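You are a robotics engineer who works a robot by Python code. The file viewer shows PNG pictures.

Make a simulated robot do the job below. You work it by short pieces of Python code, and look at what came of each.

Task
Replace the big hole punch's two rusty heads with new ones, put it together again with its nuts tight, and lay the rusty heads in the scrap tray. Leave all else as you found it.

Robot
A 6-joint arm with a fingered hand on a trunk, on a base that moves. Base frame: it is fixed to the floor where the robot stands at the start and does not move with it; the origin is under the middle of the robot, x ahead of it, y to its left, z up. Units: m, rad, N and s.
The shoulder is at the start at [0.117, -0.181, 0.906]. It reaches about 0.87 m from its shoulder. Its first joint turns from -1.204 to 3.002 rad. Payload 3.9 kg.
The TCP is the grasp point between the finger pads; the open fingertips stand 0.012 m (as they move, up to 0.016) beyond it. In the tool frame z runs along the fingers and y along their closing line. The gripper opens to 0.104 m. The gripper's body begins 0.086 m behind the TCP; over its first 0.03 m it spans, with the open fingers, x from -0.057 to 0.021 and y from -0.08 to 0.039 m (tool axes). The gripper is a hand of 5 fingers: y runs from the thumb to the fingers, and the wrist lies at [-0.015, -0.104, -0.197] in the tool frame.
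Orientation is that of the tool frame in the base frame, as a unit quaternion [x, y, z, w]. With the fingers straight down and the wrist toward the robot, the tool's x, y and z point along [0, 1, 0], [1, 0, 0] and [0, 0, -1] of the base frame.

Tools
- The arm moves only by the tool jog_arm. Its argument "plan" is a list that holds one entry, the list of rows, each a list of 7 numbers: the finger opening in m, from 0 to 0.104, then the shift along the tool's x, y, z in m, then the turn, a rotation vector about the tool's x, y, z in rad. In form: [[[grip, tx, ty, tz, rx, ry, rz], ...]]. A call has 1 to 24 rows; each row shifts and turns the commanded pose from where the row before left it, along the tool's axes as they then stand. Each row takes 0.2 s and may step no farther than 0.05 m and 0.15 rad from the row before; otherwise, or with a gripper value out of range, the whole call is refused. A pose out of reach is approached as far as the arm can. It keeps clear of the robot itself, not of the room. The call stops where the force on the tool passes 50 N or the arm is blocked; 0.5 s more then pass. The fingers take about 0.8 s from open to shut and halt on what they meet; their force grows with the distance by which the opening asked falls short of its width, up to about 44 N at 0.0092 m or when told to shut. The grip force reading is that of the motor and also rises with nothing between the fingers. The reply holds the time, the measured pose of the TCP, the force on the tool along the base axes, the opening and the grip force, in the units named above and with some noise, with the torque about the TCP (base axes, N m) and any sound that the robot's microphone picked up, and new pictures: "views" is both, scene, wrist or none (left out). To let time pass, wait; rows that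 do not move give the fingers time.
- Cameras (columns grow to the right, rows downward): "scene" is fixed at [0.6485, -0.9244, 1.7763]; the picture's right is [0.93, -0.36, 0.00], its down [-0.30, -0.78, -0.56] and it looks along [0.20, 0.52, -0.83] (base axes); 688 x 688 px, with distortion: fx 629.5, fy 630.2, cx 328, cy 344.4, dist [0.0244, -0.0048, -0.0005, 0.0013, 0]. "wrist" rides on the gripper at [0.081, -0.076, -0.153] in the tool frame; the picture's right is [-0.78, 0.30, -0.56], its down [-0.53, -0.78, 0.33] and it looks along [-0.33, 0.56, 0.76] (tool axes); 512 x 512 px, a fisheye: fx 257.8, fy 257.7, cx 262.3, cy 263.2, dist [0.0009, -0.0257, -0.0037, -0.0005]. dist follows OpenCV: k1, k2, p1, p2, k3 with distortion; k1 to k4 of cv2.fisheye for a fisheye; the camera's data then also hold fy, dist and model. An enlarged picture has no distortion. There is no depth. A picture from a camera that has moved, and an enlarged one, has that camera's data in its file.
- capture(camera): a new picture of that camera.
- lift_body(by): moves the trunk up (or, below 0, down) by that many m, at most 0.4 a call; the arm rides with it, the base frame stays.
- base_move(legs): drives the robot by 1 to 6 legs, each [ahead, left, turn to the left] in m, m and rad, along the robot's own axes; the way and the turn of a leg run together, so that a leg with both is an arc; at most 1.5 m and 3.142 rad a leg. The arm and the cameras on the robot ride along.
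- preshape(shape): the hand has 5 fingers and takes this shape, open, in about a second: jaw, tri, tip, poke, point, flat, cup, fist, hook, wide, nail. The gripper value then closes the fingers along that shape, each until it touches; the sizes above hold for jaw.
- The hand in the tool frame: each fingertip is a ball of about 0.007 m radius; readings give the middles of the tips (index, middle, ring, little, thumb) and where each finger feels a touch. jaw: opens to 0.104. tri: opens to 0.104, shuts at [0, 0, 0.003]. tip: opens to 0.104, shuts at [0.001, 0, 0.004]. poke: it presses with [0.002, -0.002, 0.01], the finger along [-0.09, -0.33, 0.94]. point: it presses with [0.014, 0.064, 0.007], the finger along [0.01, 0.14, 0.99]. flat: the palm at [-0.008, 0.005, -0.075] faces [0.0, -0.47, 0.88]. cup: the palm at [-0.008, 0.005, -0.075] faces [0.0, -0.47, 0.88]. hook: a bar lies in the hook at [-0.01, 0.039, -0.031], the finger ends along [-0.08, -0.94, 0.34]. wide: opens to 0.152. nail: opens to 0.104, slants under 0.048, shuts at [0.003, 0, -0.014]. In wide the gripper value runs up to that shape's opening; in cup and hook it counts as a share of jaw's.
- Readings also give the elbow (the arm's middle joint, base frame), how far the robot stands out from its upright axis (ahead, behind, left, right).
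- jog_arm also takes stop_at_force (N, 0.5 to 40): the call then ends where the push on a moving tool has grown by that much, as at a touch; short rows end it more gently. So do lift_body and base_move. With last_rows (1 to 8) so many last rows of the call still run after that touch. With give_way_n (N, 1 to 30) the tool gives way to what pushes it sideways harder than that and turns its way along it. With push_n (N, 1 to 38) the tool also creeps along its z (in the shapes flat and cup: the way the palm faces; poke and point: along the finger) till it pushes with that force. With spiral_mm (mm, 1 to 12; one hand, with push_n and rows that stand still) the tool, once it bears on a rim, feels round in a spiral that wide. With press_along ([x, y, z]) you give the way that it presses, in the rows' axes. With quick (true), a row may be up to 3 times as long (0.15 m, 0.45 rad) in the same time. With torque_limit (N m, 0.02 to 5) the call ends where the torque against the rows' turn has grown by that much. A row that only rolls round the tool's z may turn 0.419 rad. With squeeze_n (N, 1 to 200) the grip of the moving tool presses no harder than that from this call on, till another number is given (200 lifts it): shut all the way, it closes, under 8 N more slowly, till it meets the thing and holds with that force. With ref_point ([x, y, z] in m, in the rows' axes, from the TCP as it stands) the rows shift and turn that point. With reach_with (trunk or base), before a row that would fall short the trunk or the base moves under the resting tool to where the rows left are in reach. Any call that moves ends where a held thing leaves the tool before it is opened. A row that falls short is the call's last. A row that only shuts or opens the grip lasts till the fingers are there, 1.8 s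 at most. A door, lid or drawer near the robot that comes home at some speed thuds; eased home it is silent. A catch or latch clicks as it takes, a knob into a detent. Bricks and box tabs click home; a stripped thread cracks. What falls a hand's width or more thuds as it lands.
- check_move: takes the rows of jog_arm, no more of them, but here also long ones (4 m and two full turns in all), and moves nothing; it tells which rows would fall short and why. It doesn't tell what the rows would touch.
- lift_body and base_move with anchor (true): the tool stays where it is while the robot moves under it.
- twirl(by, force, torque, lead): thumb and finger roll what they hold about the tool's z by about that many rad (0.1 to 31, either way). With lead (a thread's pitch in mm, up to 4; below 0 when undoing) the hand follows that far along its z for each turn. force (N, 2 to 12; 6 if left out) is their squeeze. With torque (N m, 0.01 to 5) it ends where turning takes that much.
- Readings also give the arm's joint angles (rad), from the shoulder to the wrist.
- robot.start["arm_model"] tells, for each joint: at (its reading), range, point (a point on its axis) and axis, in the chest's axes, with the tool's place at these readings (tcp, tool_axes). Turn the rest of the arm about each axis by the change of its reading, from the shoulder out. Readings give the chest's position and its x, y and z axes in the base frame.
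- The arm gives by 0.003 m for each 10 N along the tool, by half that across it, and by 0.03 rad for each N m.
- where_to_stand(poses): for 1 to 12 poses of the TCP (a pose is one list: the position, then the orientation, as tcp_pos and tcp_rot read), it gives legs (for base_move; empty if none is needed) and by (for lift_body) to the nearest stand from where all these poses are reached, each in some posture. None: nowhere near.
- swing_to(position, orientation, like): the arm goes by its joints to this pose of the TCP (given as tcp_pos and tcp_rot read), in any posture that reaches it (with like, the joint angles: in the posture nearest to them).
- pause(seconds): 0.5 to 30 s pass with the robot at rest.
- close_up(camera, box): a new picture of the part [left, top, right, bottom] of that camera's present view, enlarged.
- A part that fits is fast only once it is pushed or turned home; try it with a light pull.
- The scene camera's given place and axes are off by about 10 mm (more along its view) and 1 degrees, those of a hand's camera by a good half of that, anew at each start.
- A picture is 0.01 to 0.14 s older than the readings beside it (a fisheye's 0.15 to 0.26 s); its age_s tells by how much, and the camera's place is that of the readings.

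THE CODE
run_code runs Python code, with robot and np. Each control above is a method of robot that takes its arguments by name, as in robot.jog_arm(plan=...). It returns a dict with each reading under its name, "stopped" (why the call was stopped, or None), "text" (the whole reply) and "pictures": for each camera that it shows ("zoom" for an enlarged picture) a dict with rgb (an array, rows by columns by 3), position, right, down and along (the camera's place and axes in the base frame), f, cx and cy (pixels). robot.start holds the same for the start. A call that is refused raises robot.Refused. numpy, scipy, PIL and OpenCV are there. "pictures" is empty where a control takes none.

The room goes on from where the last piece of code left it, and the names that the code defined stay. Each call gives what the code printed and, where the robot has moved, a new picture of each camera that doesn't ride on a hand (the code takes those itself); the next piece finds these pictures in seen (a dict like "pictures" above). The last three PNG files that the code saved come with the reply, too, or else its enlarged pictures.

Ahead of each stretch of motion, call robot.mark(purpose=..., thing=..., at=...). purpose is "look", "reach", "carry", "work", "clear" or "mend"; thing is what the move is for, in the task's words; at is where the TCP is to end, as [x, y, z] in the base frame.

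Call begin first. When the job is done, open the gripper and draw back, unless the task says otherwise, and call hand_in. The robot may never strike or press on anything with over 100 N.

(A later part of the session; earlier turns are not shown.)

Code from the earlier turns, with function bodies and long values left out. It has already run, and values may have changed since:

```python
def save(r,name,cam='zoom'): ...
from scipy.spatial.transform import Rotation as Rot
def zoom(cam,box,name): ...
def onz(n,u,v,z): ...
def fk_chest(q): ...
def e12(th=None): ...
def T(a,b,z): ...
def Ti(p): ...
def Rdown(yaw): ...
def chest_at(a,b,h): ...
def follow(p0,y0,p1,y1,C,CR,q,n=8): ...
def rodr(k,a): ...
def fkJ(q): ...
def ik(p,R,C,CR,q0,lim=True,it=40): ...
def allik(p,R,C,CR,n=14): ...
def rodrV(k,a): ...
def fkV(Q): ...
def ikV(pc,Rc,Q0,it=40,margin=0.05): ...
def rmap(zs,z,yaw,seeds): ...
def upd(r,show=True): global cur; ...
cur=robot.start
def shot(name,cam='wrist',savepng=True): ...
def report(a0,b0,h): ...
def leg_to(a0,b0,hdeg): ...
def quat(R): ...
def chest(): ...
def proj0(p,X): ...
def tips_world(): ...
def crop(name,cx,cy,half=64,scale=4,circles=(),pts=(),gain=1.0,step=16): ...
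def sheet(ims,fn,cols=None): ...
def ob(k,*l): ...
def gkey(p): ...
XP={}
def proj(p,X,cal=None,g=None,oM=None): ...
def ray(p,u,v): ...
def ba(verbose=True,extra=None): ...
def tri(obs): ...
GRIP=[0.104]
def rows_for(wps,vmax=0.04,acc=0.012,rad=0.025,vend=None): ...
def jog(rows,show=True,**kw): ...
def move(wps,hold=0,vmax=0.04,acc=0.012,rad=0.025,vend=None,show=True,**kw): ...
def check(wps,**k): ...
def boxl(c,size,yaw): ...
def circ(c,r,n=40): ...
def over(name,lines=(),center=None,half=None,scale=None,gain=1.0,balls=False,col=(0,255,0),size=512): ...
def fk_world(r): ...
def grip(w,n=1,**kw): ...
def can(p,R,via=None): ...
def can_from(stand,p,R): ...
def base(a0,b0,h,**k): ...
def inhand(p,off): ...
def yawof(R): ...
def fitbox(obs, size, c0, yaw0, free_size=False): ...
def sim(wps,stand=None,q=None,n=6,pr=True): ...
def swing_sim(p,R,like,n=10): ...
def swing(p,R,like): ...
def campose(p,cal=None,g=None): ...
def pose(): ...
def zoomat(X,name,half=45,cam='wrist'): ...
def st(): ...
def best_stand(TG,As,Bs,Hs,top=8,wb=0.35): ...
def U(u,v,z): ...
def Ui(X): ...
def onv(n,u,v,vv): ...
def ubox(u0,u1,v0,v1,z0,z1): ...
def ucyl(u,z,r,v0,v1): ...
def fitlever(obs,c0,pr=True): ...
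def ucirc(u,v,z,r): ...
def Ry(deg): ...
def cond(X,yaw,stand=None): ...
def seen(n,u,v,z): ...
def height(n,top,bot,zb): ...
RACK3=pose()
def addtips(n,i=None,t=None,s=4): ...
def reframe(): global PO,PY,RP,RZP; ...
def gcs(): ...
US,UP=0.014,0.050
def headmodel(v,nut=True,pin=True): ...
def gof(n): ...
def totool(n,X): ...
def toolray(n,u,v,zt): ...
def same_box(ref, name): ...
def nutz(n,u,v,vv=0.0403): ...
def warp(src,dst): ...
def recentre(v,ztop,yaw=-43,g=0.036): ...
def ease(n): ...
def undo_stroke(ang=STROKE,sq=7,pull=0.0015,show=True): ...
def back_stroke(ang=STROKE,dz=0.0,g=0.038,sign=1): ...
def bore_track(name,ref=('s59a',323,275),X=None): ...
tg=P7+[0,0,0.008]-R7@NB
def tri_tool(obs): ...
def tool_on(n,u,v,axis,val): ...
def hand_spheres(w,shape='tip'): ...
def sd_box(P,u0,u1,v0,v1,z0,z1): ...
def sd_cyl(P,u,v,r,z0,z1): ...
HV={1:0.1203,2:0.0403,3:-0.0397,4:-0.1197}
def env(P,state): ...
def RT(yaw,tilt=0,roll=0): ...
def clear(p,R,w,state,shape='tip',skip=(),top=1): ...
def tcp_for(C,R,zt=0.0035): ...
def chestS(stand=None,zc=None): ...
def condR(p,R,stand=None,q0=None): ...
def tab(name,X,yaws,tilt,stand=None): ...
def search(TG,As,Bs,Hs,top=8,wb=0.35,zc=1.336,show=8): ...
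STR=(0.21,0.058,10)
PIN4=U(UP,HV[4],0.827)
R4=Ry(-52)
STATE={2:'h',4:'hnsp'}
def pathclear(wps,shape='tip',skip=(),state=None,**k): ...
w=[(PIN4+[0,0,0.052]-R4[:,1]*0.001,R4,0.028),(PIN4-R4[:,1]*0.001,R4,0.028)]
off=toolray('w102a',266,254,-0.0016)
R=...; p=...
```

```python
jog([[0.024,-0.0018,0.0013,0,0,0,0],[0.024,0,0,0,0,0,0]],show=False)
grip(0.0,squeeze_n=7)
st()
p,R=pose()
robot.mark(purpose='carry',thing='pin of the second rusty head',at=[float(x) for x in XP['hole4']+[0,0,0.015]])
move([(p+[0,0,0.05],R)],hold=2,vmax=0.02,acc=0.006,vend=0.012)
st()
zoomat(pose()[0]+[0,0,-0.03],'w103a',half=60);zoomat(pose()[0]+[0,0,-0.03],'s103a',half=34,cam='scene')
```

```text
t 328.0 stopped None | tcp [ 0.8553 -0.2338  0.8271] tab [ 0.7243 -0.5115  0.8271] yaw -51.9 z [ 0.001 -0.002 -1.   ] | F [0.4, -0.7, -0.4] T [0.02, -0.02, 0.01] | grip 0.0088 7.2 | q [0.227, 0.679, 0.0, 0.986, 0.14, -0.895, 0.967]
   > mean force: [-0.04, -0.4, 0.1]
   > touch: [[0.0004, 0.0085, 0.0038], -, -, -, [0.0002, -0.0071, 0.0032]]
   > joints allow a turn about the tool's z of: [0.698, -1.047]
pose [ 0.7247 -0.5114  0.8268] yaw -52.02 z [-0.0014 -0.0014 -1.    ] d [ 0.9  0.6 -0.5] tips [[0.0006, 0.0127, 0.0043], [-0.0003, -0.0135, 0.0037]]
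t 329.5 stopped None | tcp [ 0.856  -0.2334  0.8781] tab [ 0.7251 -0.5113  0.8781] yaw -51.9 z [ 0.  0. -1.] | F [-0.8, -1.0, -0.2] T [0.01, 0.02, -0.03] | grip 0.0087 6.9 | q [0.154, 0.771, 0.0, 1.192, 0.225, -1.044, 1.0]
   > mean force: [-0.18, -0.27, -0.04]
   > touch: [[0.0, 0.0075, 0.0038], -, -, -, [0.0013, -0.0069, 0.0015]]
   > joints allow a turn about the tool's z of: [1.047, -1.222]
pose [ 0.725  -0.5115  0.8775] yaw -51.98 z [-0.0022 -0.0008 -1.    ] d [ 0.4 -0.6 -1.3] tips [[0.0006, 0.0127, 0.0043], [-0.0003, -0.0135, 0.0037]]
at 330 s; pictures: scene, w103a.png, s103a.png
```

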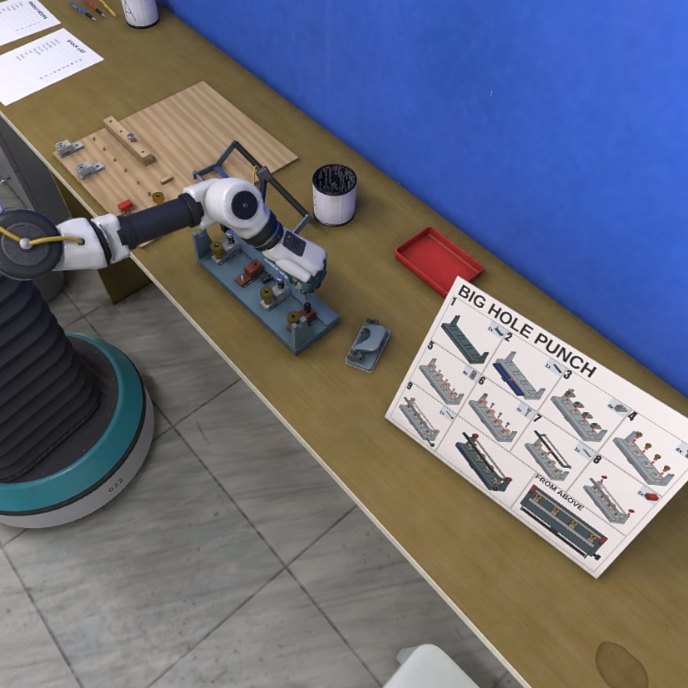

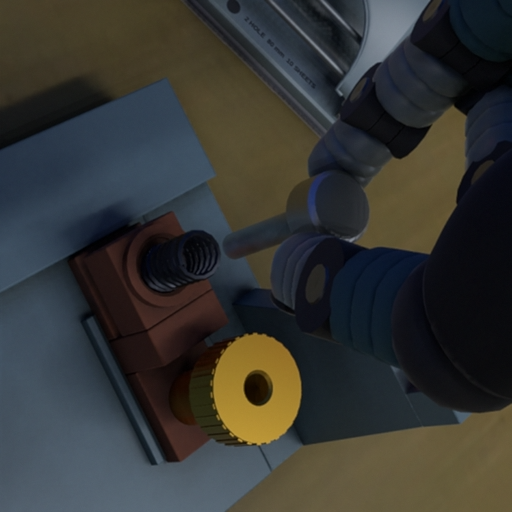

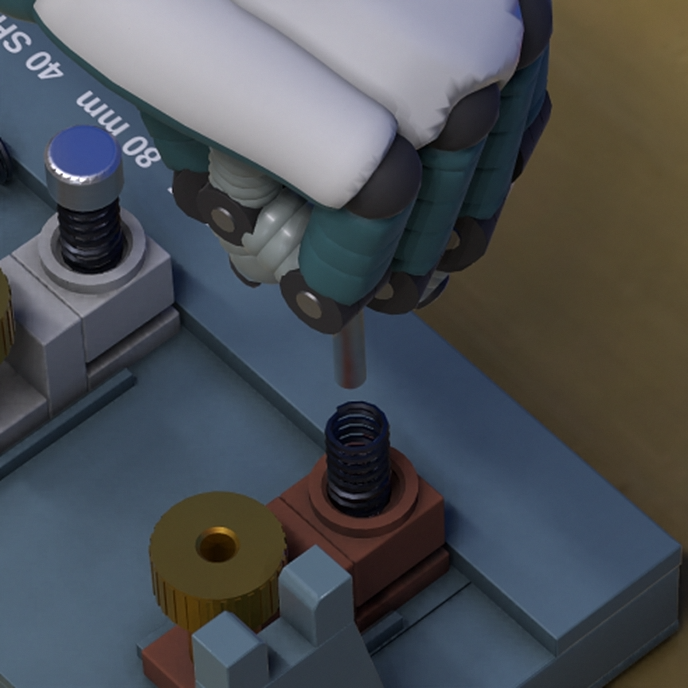

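```python
tipT,res=tri_tool([('w103a',233,245),('s103a',350,376)]);print('tip in tool',tipT,res, tri_tool([('w103a',233,245),('s103a',350,376)]))
print(Ti(XP['hole4']),Ti(XP['hole3']),Ti(RACK3) if np.ndim(RACK3)==1 else RACK3)
RH=Ry(85);H4=XP['hole4'].copy()
tg=H4-RH@tipT+[0,0,0.004]
p,R=pose()
w=[(p+[0,0,0.02],R),(U(0.06,0.15,0.897),Ry(15)),(tg+[0,0,0.035],RH),(tg,RH)]
print(Ti(tg),sim(w)[1],pathclear(w));check(w,vmax=0.045)
```

```text
tip in tool [0.0007 0.0003 0.0413] [0.0002, 0.0002] (array([0.0007, 0.0003, 0.0413]), [0.0002, 0.0002])
Traceback (most recent call last):
  File "code126", line 3, in <module>
    print(Ti(XP['hole4']),Ti(XP['hole3']),Ti(RACK3) if np.ndim(RACK3)==1 else RACK3)
                                                       ~~~~~~~^^^^^^^
ValueError: setting an array element with a sequence. The requested array has an inhomogeneous shape after 2 dimensions. The detected shape was (2, 3) + inhomogeneous part.
at 330 s; pictures: none, as the robot has not moved
```

```python
print(Ti(XP['hole4']),Ti(XP['hole3']),Ti(RACK3[0]))
RH=Ry(85);H4=XP['hole4'].copy()
tg=H4-RH@tipT+[0,0,0.004]
p,R=pose()
w=[(p+[0,0,0.02],R),(U(0.06,0.15,0.897),Ry(15)),(tg+[0,0,0.035],RH),(tg,RH)]
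print(Ti(tg),sim(w)[1],pathclear(w));check(w,vmax=0.045)
```

```text
[0.7323 0.1053 0.7864] [0.7318 0.1539 0.7867] [0.7322 0.1543 0.7996]
[ 0.725 -0.511  0.898] [ 0.15  0.8   1.24  0.26 -1.09  1.  ] minsv 0.072 body 0.84
[ 0.727 -0.242  0.897] [ 0.04  0.58  1.77  0.57 -1.13  0.03] minsv 0.076 body 0.59
[0.733 0.105 0.867] [ 0.54 -0.18  1.22  0.45 -1.53 -1.19] minsv 0.089 body 0.03
[0.733 0.105 0.832] [ 0.55 -0.17  1.09  0.46 -1.43 -1.25] minsv 0.081 body 0.04
[0.7329 0.105  0.8317] 0.07233709099457789 (22, (43.6, 'pin4', 'index'))
20 every row is in reach
fingertips at the last pose, as now bent (base frame): [[0.65, 0.36, 0.827], [0.662, 0.348, 0.89], [0.679, 0.351, 0.897], [0.691, 0.352, 0.901], [0.657, 0.336, 0.828]]
at 330 s; pictures: scene
```

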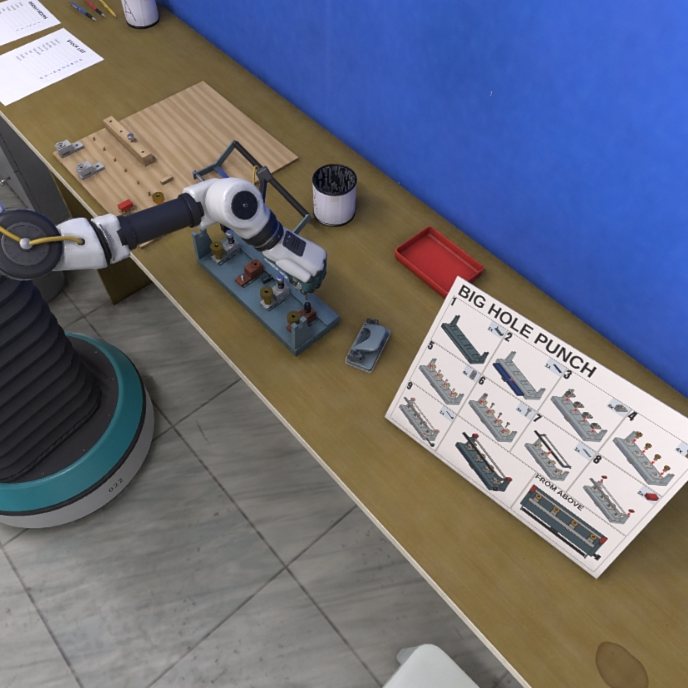

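```python
move(w,hold=2,vmax=0.045,vend=0.007)
st()
zoomat(H4+[0,0,0.01],'w104a',half=40);zoomat(H4+[0,0,0.015],'s104a',half=30,cam='scene')
p,R=pose();tipW=p+R@tipT
L=circ(H4,0.0035)+circ(tipW,0.003)
sheet([over('w104a',L,gain=1.3,center=H4,half=128),over('s104a',L,gain=1.3,center=H4,half=128)],'o.png')
```

```text
t 334.5 stopped None | tcp [0.6546 0.3492 0.8318] tab [0.7344 0.105  0.8318] yaw 85.2 z [-0.003  0.004 -1.   ] | F [-0.7, -0.1, 0.1] T [0.0, -0.01, 0.02] | grip 0.0086 7.0 | q [0.545, -0.166, 0.0, 1.107, 0.469, -1.438, -1.25]
   > mean force: [0.25, -0.06, -0.5]
   > touch: [[-0.0006, 0.0067, 0.0039], -, -, -, [0.0012, -0.0066, 0.0036]]
   > joints allow a turn about the tool's z of: [0.175, -0.524]
pose [0.735  0.1056 0.8317] yaw 85.07 z [-0.0013  0.0019 -1.    ] d [-1.4  0.4 -1.5] tips [[0.0006, 0.0127, 0.0043], [-0.0003, -0.0135, 0.0037]]
at 334 s; pictures: scene, w104a.png, s104a.png, o.png
```

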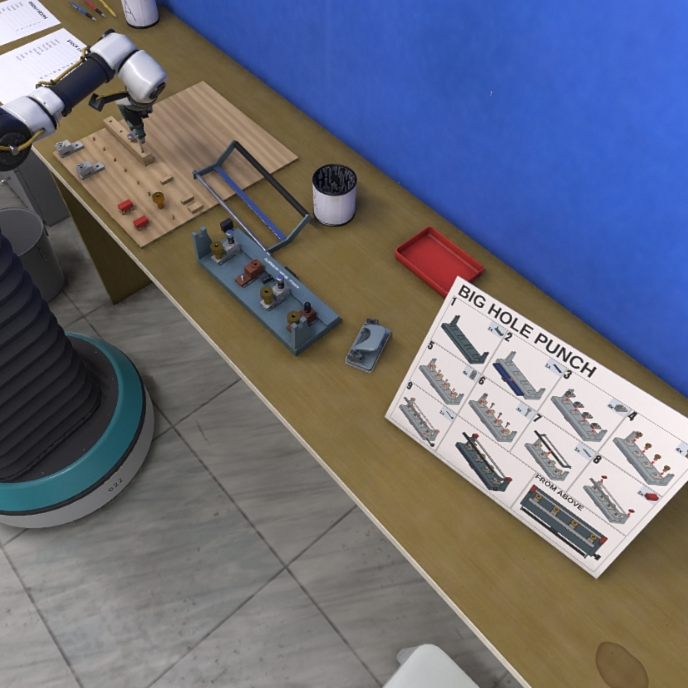

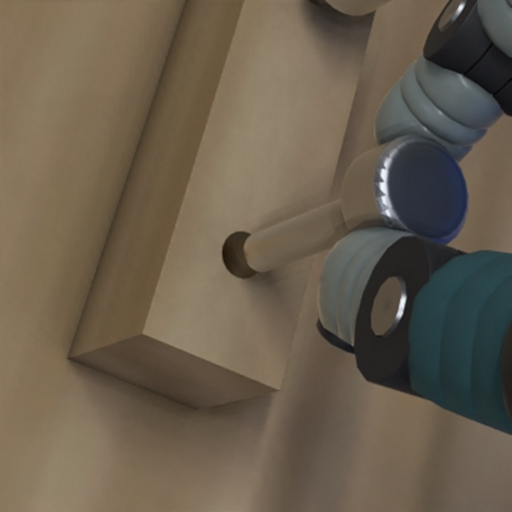

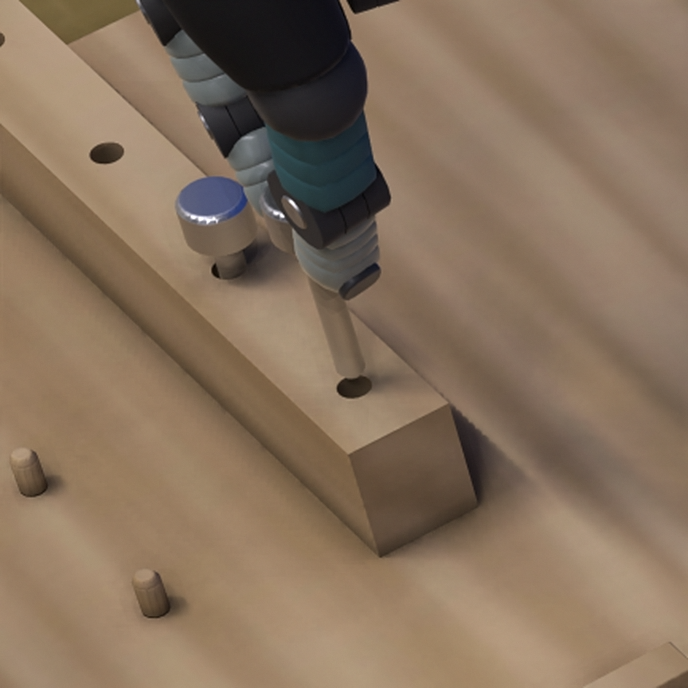

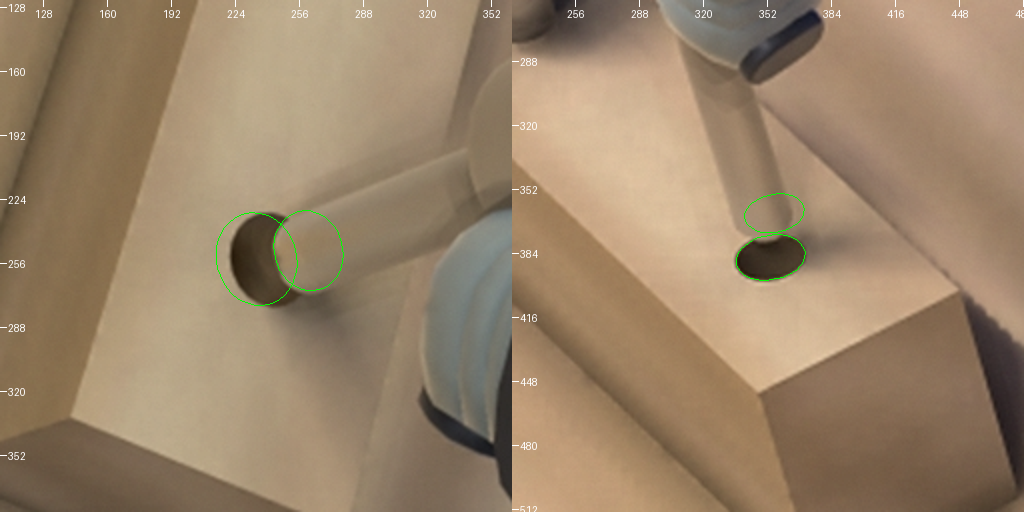

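```python
def rel(a,b,dz=None):
    """a,b: lists of (pic,u,v); returns b-a by stereo, and per-view offsets when the height difference dz is given"""
    A,ra=tri(a);B,rb=tri(b);print('stereo',Ti(A).round(4),Ti(B).round(4),'diff mm',(Ti(B-A)*1000).round(1),ra,rb)
    if dz is not None:
        for x,y in zip(a,b): print('  ',x[0],(Ti(onz(*y,A[2]+dz)-onz(*x,A[2]))*1000).round(1))
    return B-A
d=rel([('w104a',241,254),('s104a',354,386)],[('w104a',260,251),('s104a',349,368)],0.0040)
```

```text
stereo [0.7328 0.1057 0.7863] [0.7331 0.1053 0.7912] diff mm [ 0.3 -0.3  4.9] [0.0004, 0.0004] [0.0007, 0.0007]
   w104a [1.  0.1 4. ]
   s104a [0.3 0.6 4. ]
at 334 s; pictures: none, as the robot has not moved
```

```python
p,R=pose()
q=p+T(-0.0005,0,0)
r=move([(q+[0,0,-0.002],R),(np.r_[q[:2],0.7985],R)],vmax=0.006,acc=0.002,rad=0.001,stop_at_force=2.2)
st()
zoomat(H4+[0,0,0.01],'w105a',half=40)
```

```text
t 337.0 stopped stopped in row 8: the force on the tool changed by as much as was asked; the commanded pose now lies on the row's line, as far along as the tool got | tcp [0.6548 0.349  0.8008] tab [0.7346 0.1048 0.8008] yaw 85.2 z [-0.003  0.004 -1.   ] | F [-0.7, 0.2, -0.3] T [0.02, -0.02, 0.0] | grip 0.0086 7.2 | q [0.567, -0.155, 0.0, 0.972, 0.49, -1.339, -1.304]
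   > touch: [[-0.0004, 0.0067, 0.0035], -, -, -, [0.0011, -0.0072, 0.0031]]
   > joints allow a turn about the tool's z of: [0.175, -0.349]
   > stopped in row 8: the force on the tool changed by as much as was asked; the commanded pose now lies on the row's line, as far along as the tool got
pose [0.7347 0.1055 0.8007] yaw 85.09 z [-0.0023  0.0029 -1.    ] d [-0.5  1.3 -1.1] tips [[0.0006, 0.0127, 0.0043], [-0.0003, -0.0135, 0.0037]]
at 337 s; pictures: scene, w105a.png
```

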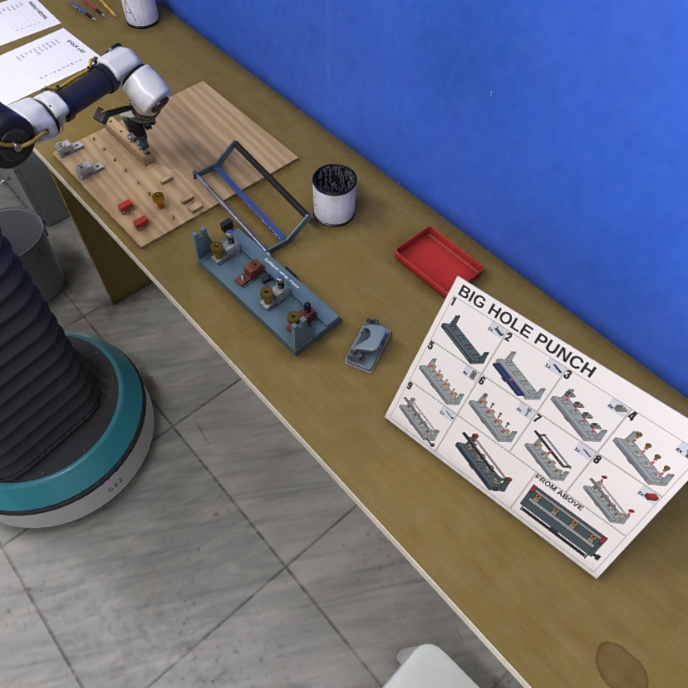

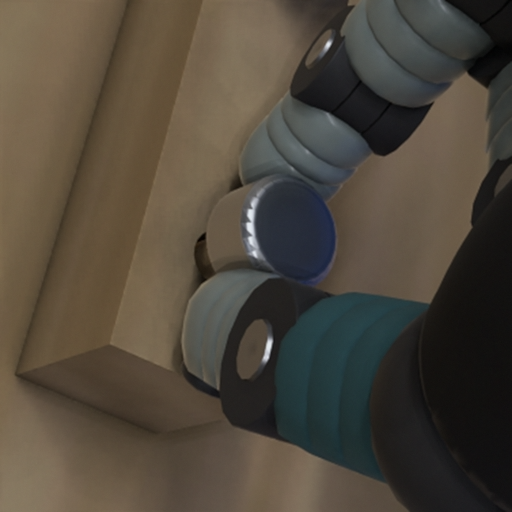

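```python
RACK4=pose()
STATE={2:'h',4:'hns'}
for tl in (0,4):
  for z in (0.812,0.814): print(tl,z,[(y,clear(tcp_for(U(UP,HV[4],z),RT(y,tl))-RT(y,tl)[:,1]*0.002,RT(y,tl),0.022,STATE,'tri',skip=('head4','spr4'))) for y in (-60,-52,-45,-38)])
robot.mark(purpose='clear',thing='pin of the second rusty head',at=[float(x) for x in RACK4[0]+[0,0,0.05]])
grip(0.024)
p,R=pose()
RS=Ry(-48);SP4=U(UP,HV[4],0.8175)-RS[:,1]*0.002
w=[(p+[0,0,0.06],R),(U(0.06,0.15,0.885),Ry(15)),(SP4+[0,0,0.058],RS)]
print(sim(w)[1],pathclear(w))
robot.mark(purpose='reach',thing='spring of the second rusty head',at=[float(x) for x in SP4])
move(w,vmax=0.048,acc=0.016)
upd(robot.preshape(shape='tri'));GRIP[0]=0.104
w=[(SP4+[0,0,0.028],RS,0.024)]
print(pathclear(w,'tri'))
```

```text
0 0.812 [(-60, (3.3, 'upR', 'little')), (-52, (4.9, 'upR', 'little')), (-45, (5.3, 'nut4', 'thumb')), (-38, (2.5, 'nut4', 'thumb'))]
0 0.814 [(-60, (5.2, 'upR', 'little')), (-52, (6.7, 'upR', 'little')), (-45, (5.7, 'nut4', 'thumb')), (-38, (3.0, 'nut4', 'thumb'))]
4 0.812 [(-60, (6.8, 'upR', 'little')), (-52, (8.4, 'nut4', 'thumb')), (-45, (5.7, 'nut4', 'thumb')), (-38, (2.9, 'nut4', 'thumb'))]
4 0.814 [(-60, (8.6, 'upR', 'little')), (-52, (8.4, 'nut4', 'thumb')), (-45, (5.8, 'nut4', 'thumb')), (-38, (3.4, 'nut4', 'thumb'))]
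t 338.7 stopped None | tcp [0.6547 0.3491 0.8008] tab [0.7345 0.1049 0.8008] yaw 85.2 z [-0.003  0.004 -1.   ] | F [-0.6, 0.7, -0.4] T [-0.02, -0.02, -0.01] | grip 0.0215 0.0 | q [0.565, -0.155, 0.0, 0.972, 0.49, -1.339, -1.304]
   > mean force: [-0.13, 0.08, -0.03]
   > joints allow a turn about the tool's z of: [0.175, -0.349]
[0.735 0.106 0.861] [ 0.55 -0.17  1.19  0.46 -1.52 -1.21] minsv 0.074 body 0.04
[ 0.727 -0.242  0.885] [ 0.03  0.56  1.73  0.57 -1.09  0.  ] minsv 0.087 body 0.10
[ 0.726 -0.511  0.876] [ 0.15  0.78  1.17  0.27 -0.99  0.92] minsv 0.073 body 0.64
0.07310855678225735 (22, (30.8, 'upL', 'thumb'))
Traceback (most recent call last):
  File "code131", line 13, in <module>
    move(w,vmax=0.048,acc=0.016)
    ~~~~^^^^^^^^^^^^^^^^^^^^^^^^
  File "code26", line 35, in move
    r=jog(rows[:24],show,**kw);rows=rows[24:]
  File "code26", line 31, in jog
    r=upd(robot.jog_arm(plan=[rows],**kw),show);GRIP[0]=rows[-1][0];return r
          ~~~~~~~~~~~~~^^^^^^^^^^^^^^^^^^
Refused: row 4 steps farther than a row can; nothing moved
at 339 s; pictures: scene
```

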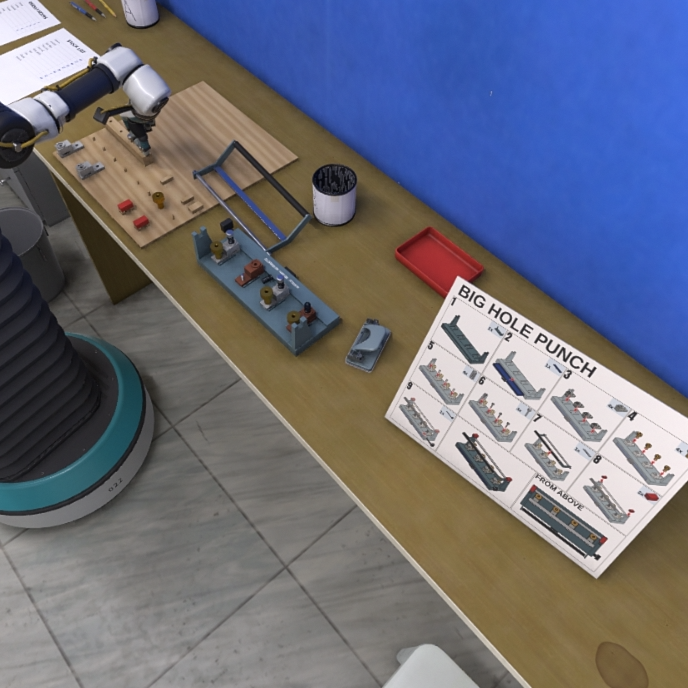

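```python
RS=Ry(-50);SP4=U(UP,HV[4],0.8175)-RS[:,1]*0.002
w=[(p+[0,0,0.06],R),(U(0.06,0.15,0.885),Ry(15)),(SP4+[0,0,0.058],RS)]
move(w,vmax=0.044,acc=0.016)
upd(robot.preshape(shape='tri'));GRIP[0]=0.104
w=[(SP4+[0,0,0.028],RS,0.024),(SP4,RS,0.022)]
print(pathclear(w,'tri',vmax=0.012,acc=0.004))
zoomat(U(UP,HV[4],0.815),'w106a',half=45);st()
over('w106a',ucirc(UP,HV[4],0.8205,0.006)+ucirc(UP,HV[4],0.8014,0.0104),gain=1.4).save('o.png')
```

```text
t 343.1 stopped None | tcp [ 0.8547 -0.2352  0.8776] tab [ 0.7233 -0.5126  0.8776] yaw -50.1 z [ 0.001  0.003 -1.   ] | F [0.0, 1.0, 0.1] T [-0.01, -0.03, -0.01] | grip 0.0215 0.0 | q [0.122, 0.789, 0.0, 1.218, 0.257, -1.023, 0.99]
   > joints allow a turn about the tool's z of: [1.047, -1.222]
t 344.0 stopped None | tcp [ 0.8544 -0.2348  0.8776] tab [ 0.7231 -0.5121  0.8776] yaw -50.1 z [ 0.003  0.002 -1.   ] | F [0.1, 0.1, 0.1] T [0.01, 0.02, 0.0] | grip 0.0943 0.0 | q [0.12, 0.789, 0.0, 1.22, 0.253, -1.021, 0.991]
(8, (5.8, 'spr4', 'index'))
pose [ 0.7224 -0.5115  0.8774] yaw -50.11 z [ 0.0039 -0.0008 -1.    ] d [ 0.6 -2.2  0.7] tips [[0.0083, 0.0555, 0.0044], [0.0003, -0.0592, 0.0016]]
at 345 s; pictures: scene, w106a.png, o.png
```

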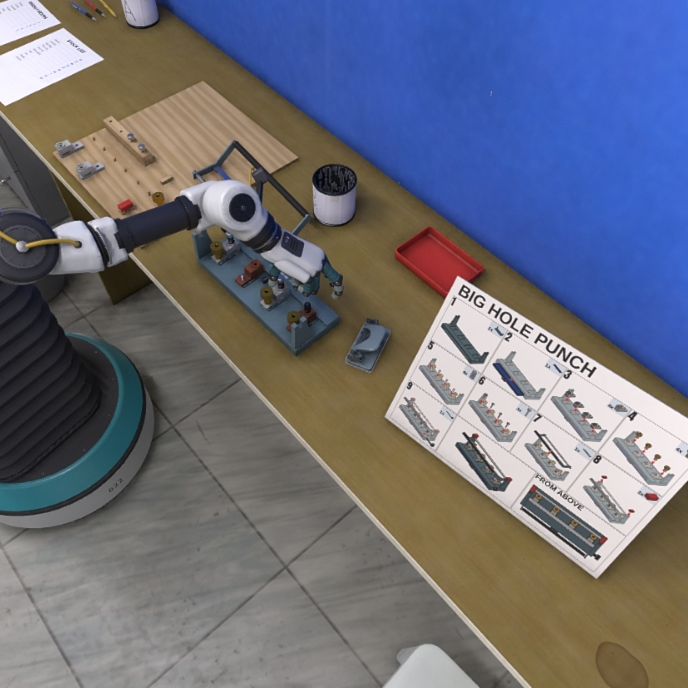

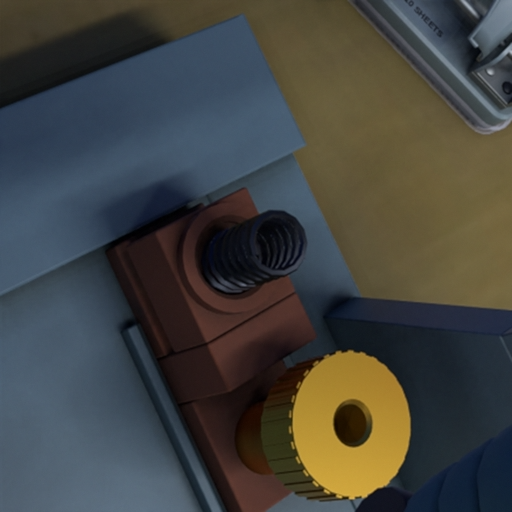

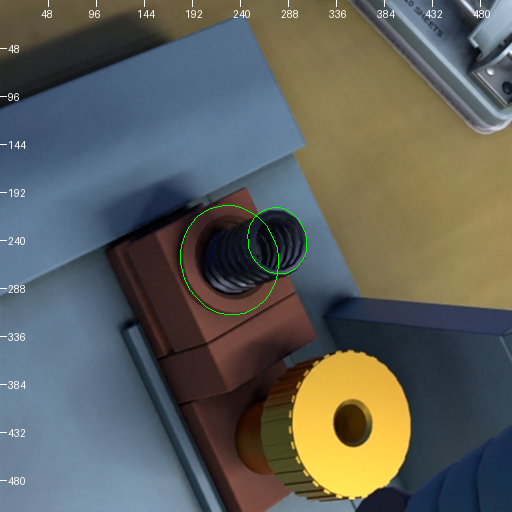

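```python
GRIP[0]=0.022
move([(SP4+[0,0,0.028],RS,0.022),(SP4,RS,0.022)],hold=2,vmax=0.012,acc=0.004)
st();print(cur['fingertips'])
zoomat(U(UP,HV[4],0.815),'w107a',half=45)
p,R=pose()
print('spring axis in tool',R.T@(U(UP,HV[4],0.8205)-p))
over('w107a',ucirc(UP,HV[4],0.8205,0.006)+ucirc(UP,HV[4],0.8014,0.0104),gain=1.5,balls=True).save('o.png')
```

```text
t 348.7 stopped None | tcp [ 0.8559 -0.2339  0.8177] tab [ 0.7248 -0.5118  0.8177] yaw -50.0 z [-0.001 -0.005 -1.   ] | F [-0.5, 0.3, 0.7] T [0.0, 0.02, 0.01] | grip 0.0233 0.0 | q [0.234, 0.668, 0.0, 0.949, 0.141, -0.85, 0.93]
   > mean force: [0.2, -0.32, -0.18]
   > joints allow a turn about the tool's z of: [0.698, -0.873]
pose [ 0.7251 -0.5112  0.8178] yaw -50.13 z [-0.0025 -0.0044 -1.    ] d [1.3 0.4 1. ] tips [[0.0086, 0.018, 0.0041], [0.0, -0.0199, 0.0033]]
[[0.0086, 0.018, 0.0041], [-0.0084, 0.0178, 0.0039], [-0.0251, -0.0071, -0.0562], [-0.0367, -0.0085, -0.0618], [0.0, -0.0199, 0.0033]]
spring axis in tool [ 0.0007  0.002  -0.0027]
at 349 s; pictures: scene, w107a.png, o.png
```

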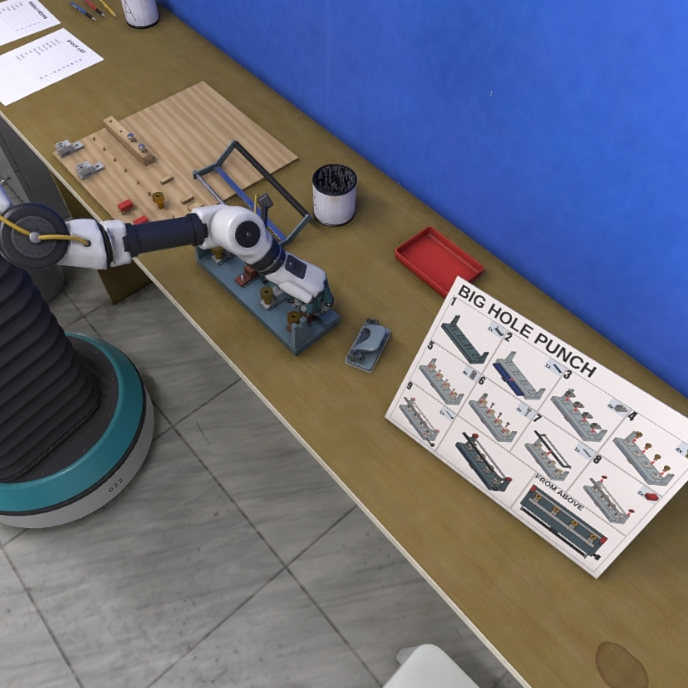

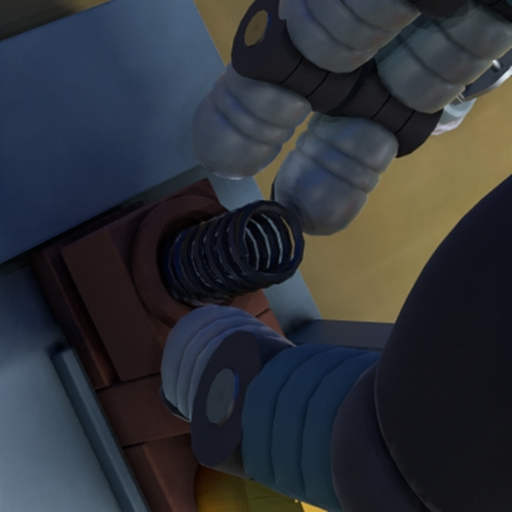

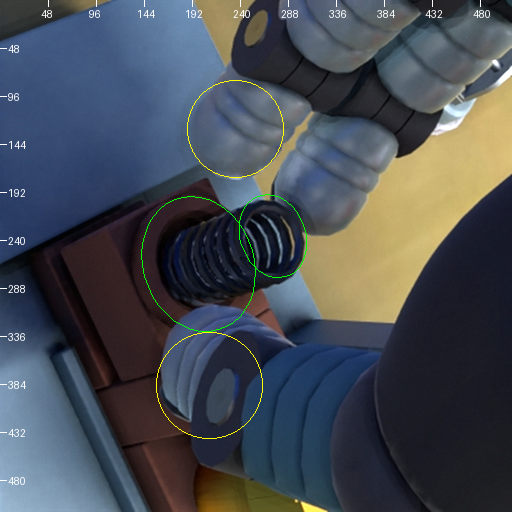

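```python
print(toolray('w107a',269,241,-0.0027))
grip(0.0,squeeze_n=4)
st();print(cur['fingertips'])
zoomat(U(UP,HV[4],0.815),'w108a',half=45)
over('w108a',ucirc(UP,HV[4],0.8205,0.006)+ucirc(UP,HV[4],0.8014,0.0104),gain=1.5,balls=True).save('o.png')
```

```text
[ 0.0011  0.0008 -0.0027]
t 350.1 stopped None | tcp [ 0.8559 -0.2341  0.8178] tab [ 0.7248 -0.5119  0.8178] yaw -50.1 z [-0.001 -0.005 -1.   ] | F [-0.6, 0.0, -0.3] T [-0.01, 0.02, -0.02] | grip 0.0056 3.2 | q [0.234, 0.668, 0.0, 0.951, 0.141, -0.85, 0.93]
   > mean force: [-0.32, -0.2, 0.14]
   > touch: [[0.0046, 0.0054, 0.0041], [-0.0038, 0.0053, 0.0037], -, -, [-0.0004, -0.004, 0.0025]]
   > joints allow a turn about the tool's z of: [0.698, -0.873]
pose [ 0.7251 -0.5113  0.8178] yaw -50.14 z [-0.0025 -0.0046 -1.    ] d [1.4 0.4 1. ] tips [[0.0076, 0.0104, 0.0039], [0.0001, -0.011, 0.003]]
[[0.0076, 0.0104, 0.0039], [-0.0084, 0.0082, 0.0033], [-0.025, -0.0074, -0.0588], [-0.0359, -0.0084, -0.0652], [0.0001, -0.011, 0.003]]
at 350 s; pictures: scene, w108a.png, o.png
```

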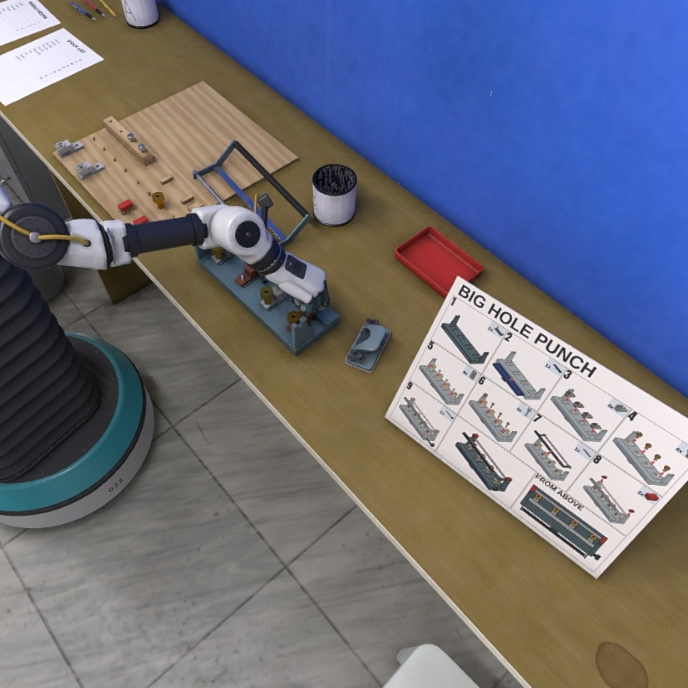

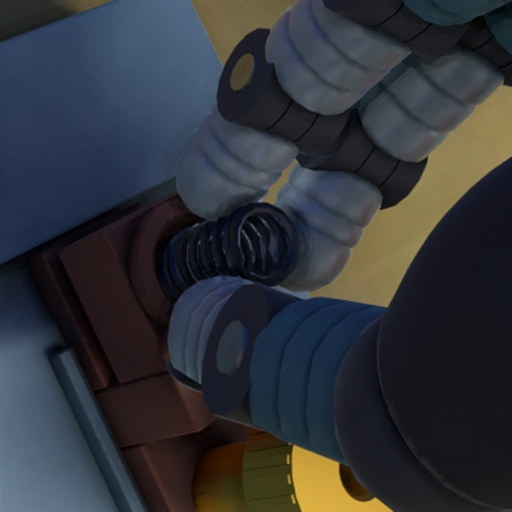

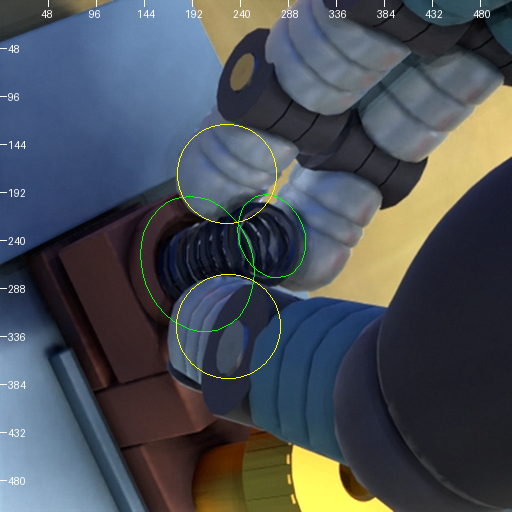

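```python
robot.mark(purpose='carry',thing='spring of the second rusty head',at=[float(x) for x in XP['peg6']+[0,0,0.008]])
p,R=pose()
move([(p+[0,0,0.04],R)],hold=2,vmax=0.015,acc=0.004,vend=0.008)
st()
zoomat(pose()[0]+[0,0,-0.012],'w109a',half=45);zoomat(pose()[0]+[0,0,-0.02],'s109a',half=30,cam='scene')
print(Ti(XP['peg6']),Ti(XP['peg5']),Ti(XP['peg4']),Ti(XP['peg8']),Ti(XP['peg7']))
```

```text
t 352.0 stopped None | tcp [ 0.8552 -0.234   0.8575] tab [ 0.7241 -0.5116  0.8575] yaw -50.1 z [-0.001 -0.005 -1.   ] | F [-0.2, 0.2, -0.8] T [0.01, 0.01, 0.01] | grip 0.0045 4.0 | q [0.164, 0.74, 0.0, 1.129, 0.208, -0.974, 0.96]
   > mean force: [0.35, -0.04, 0.31]
   > touch: [[0.0061, 0.0045, 0.0042], [-0.004, 0.0041, 0.0035], -, -, [0.0008, -0.0055, 0.0031]]
   > joints allow a turn about the tool's z of: [0.873, -1.222]
pose [ 0.7241 -0.5112  0.857 ] yaw -50.07 z [-0.0025 -0.0044 -1.    ] d [ 1.4 -0.9 -0.2] tips [[0.0091, 0.0102, 0.0039], [0.0001, -0.011, 0.003]]
[0.6787 0.0005 0.7689] [0.6784 0.0488 0.7692] [0.6776 0.1053 0.7674] [ 0.6793 -0.0976  0.7689] [ 0.6789 -0.0486  0.7686]
at 352 s; pictures: scene, w109a.png, s109a.png
```

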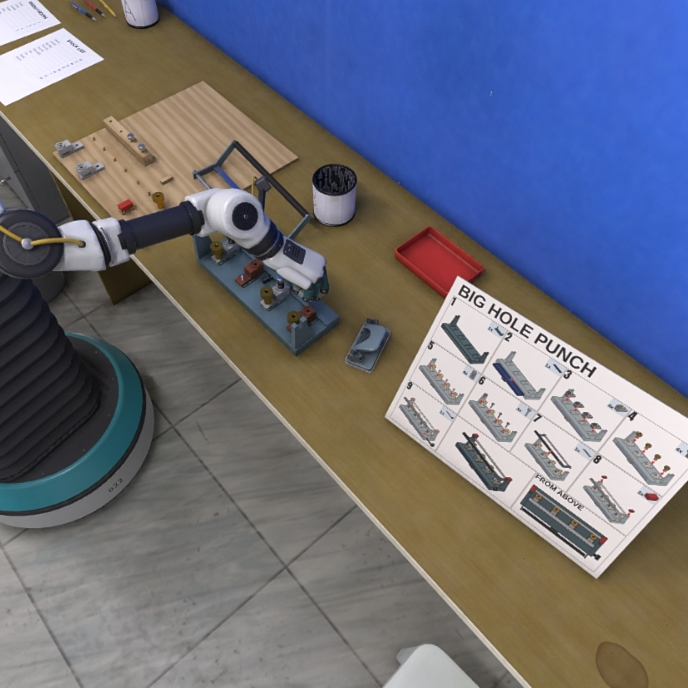

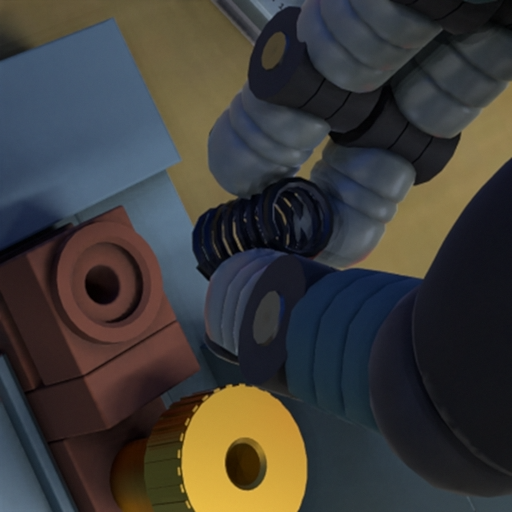

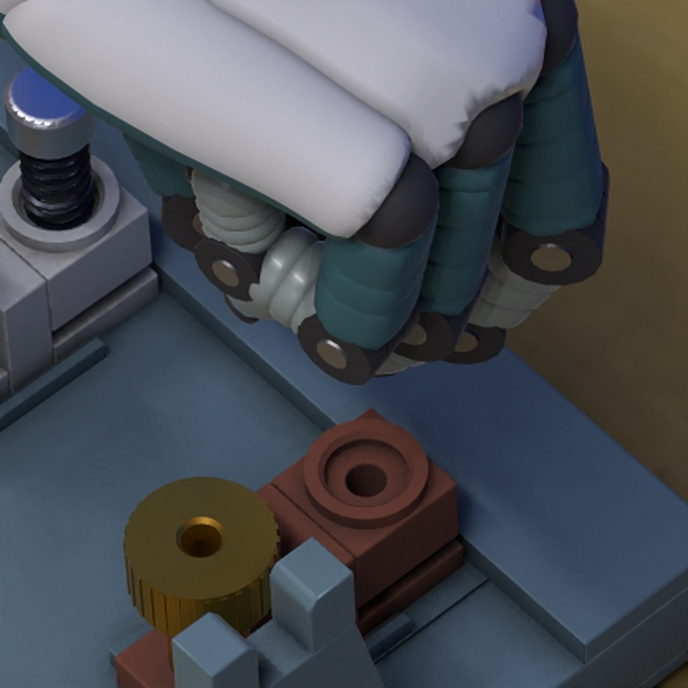

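```python
print(toolray('w109a',297,216,-0.0027),toolray('w109a',222,245,0.0198))
sb=np.array([0.0008,0.0005,0.0198])
RH=Ry(72);PG=XP['peg6'].copy()
tg=PG-RH@sb+[0,0,0.004]
p,R=pose()
w=[(p+[0,0,0.028],R),(U(0.05,0.15,0.885),Ry(20)),(tg+[0,0,0.05],RH),(tg,RH)]
print(Ti(tg),sim(w)[1],pathclear(w,'tri'))
move(w,hold=2,vmax=0.04,acc=0.011,vend=0.007)
st()
zoomat(PG+[0,0,0.008],'w110a',half=40);zoomat(PG+[0,0,0.012],'s110a',half=30,cam='scene')
p,R=pose()
L=circ(PG,0.0025)+circ(p+R@sb,0.006)
sheet([over('w110a',L,gain=1.3,center=PG,half=128),over('s110a',L,gain=1.3,center=PG,half=128)],'o.png')
```

```text
[ 0.0023  0.0006 -0.0027] [0.0009 0.0018 0.0198]
[ 0.724 -0.511  0.885] [ 0.14  0.79  1.21  0.25 -1.04  0.97] minsv 0.074 body 0.81
[ 0.717 -0.243  0.885] [ 0.    0.6   1.76  0.65 -1.09 -0.07] minsv 0.078 body 0.60
[ 0.679 -0.     0.843] [ 0.22  0.01  1.62  0.57 -1.52 -1.02] minsv 0.086 body 0.10
[ 0.679 -0.     0.793] [ 0.22  0.01  1.46  0.58 -1.38 -1.1 ] minsv 0.102 body 0.09
[ 0.6793 -0.0002  0.7927] 0.07372955647746343 (21, (28.6, 'upR', 'middle'))
Traceback (most recent call last):
  File "code136", line 9, in <module>
    move(w,hold=2,vmax=0.04,acc=0.011,vend=0.007)
    ~~~~^^^^^^^^^^^^^^^^^^^^^^^^^^^^^^^^^^^^^^^^^
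  File "code26", line 35, in move
    r=jog(rows[:24],show,**kw);rows=rows[24:]
  File "code26", line 31, in jog
    r=upd(robot.jog_arm(plan=[rows],**kw),show);GRIP[0]=rows[-1][0];return r
          ~~~~~~~~~~~~~^^^^^^^^^^^^^^^^^^
Refused: row 18 steps farther than a row can; nothing moved
at 352 s; pictures: scene
```

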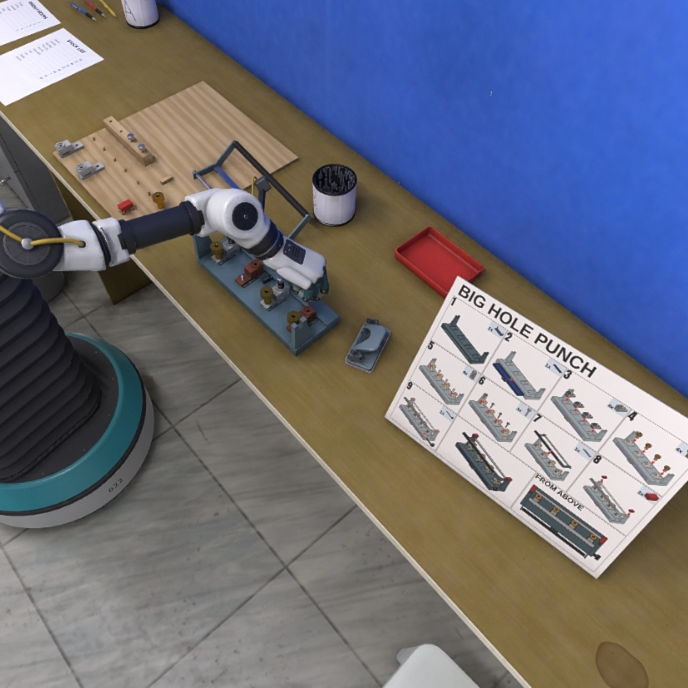

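```python
def _mix(A,B,t):
    return (A[0]+(B[0]-A[0])*t,Rot.from_rotvec(Rot.from_matrix(B[1]@A[1].T).as_rotvec()*t).as_matrix()@A[1],A[2]+(B[2]-A[2])*t)
def _dist(A,B): return max(np.linalg.norm(B[0]-A[0]),0.3*np.linalg.norm(Rot.from_matrix(B[1]@A[1].T).as_rotvec()),1e-9)
def rows_for(wps,vmax=0.04,acc=0.012,rad=0.025,vend=None,start=None):
    p0,R0=pose() if start is None else start;K=[(p0,R0,GRIP[0])];vmax=min(vmax,0.0445)
    for w in wps: K.append((np.array(w[0],float),K[-1][1] if len(w)<2 or w[1] is None else w[1],K[-1][2] if len(w)<3 or w[2] is None else w[2]))
    pts=[K[0]]
    for i in range(1,len(K)-1):
        l0,l1=_dist(K[i-1],K[i]),_dist(K[i],K[i+1]);r=min(rad,0.5*l0,0.5*l1)
        A=_mix(K[i],K[i-1],r/l0);B=_mix(K[i],K[i+1],r/l1)
        pts+=[A]+[_mix(_mix(A,K[i],t),_mix(K[i],B,t),t) for t in np.linspace(0,1,11)[1:]]
    pts.append(K[-1]);s=np.r_[0,np.cumsum([_dist(a,b) for a,b in zip(pts[:-1],pts[1:])])];L=s[-1]
    ve=acc if vend is None else vend
    for N in range(1,200):
        v=np.minimum(vmax,np.minimum(acc*np.arange(1,N+1),ve+acc*np.arange(N-1,-1,-1)))
        if v.sum()>=L:break
    ss=np.cumsum(v)/v.sum()*L;rows=[];pp,RR=p0,R0
    for x in ss:
        j=int(np.clip(np.searchsorted(s,x)-1,0,len(pts)-2));k=_mix(pts[j],pts[j+1],min(1,max(0,(x-s[j])/(s[j+1]-s[j]))))
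        rows.append([float(min(0.104,max(0,k[2])))]+[float(a) for a in RR.T@(k[0]-pp)]+[float(a) for a in Rot.from_matrix(RR.T@k[1]).as_rotvec()]);pp,RR=k[0],k[1]
    return rows
rows=np.array(rows_for(w,vmax=0.04,acc=0.011,vend=0.007));print(len(rows),np.linalg.norm(rows[:,1:4],axis=1).max(),np.linalg.norm(rows[:,4:],axis=1).max(),rows[:,0].max())
move(w,hold=2,vmax=0.04,acc=0.011,vend=0.007)
st()
zoomat(PG+[0,0,0.008],'w110a',half=40);zoomat(PG+[0,0,0.012],'s110a',half=30,cam='scene')
p,R=pose()
L=circ(PG,0.0025)+circ(p+R@sb,0.006)
sheet([over('w110a',L,gain=1.3,center=PG,half=128),over('s110a',L,gain=1.3,center=PG,half=128)],'o.png')
```

```text
21 0.03602623303664076 0.1299764594351566 0.0
t 357.3 stopped None | tcp [0.6399 0.2323 0.7942] tab [0.6808 0.0002 0.7942] yaw 72.2 z [ 0.004  0.002 -1.   ] | F [-0.6, 0.3, 0.1] T [-0.04, 0.0, -0.01] | grip 0.0052 4.3 | q [0.22, 0.007, 0.0, 1.478, 0.578, -1.384, -1.103]
   > mean force: [-0.02, -0.14, -0.14]
   > touch: [[0.0053, 0.0053, 0.0048], [-0.0052, 0.0034, 0.0043], -, -, [-0.0009, -0.0052, 0.0026]]
   > joints allow a turn about the tool's z of: [0.349, -1.571]
pose [0.6812 0.0013 0.7939] yaw 72.09 z [ 0.0053  0.0004 -1.    ] d [-0.7  2.1 -2.3] tips [[0.0082, 0.0091, 0.0043], [-0.0013, -0.0109, 0.0025]]
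at 357 s; pictures: scene, w110a.png, s110a.png, o.png
```

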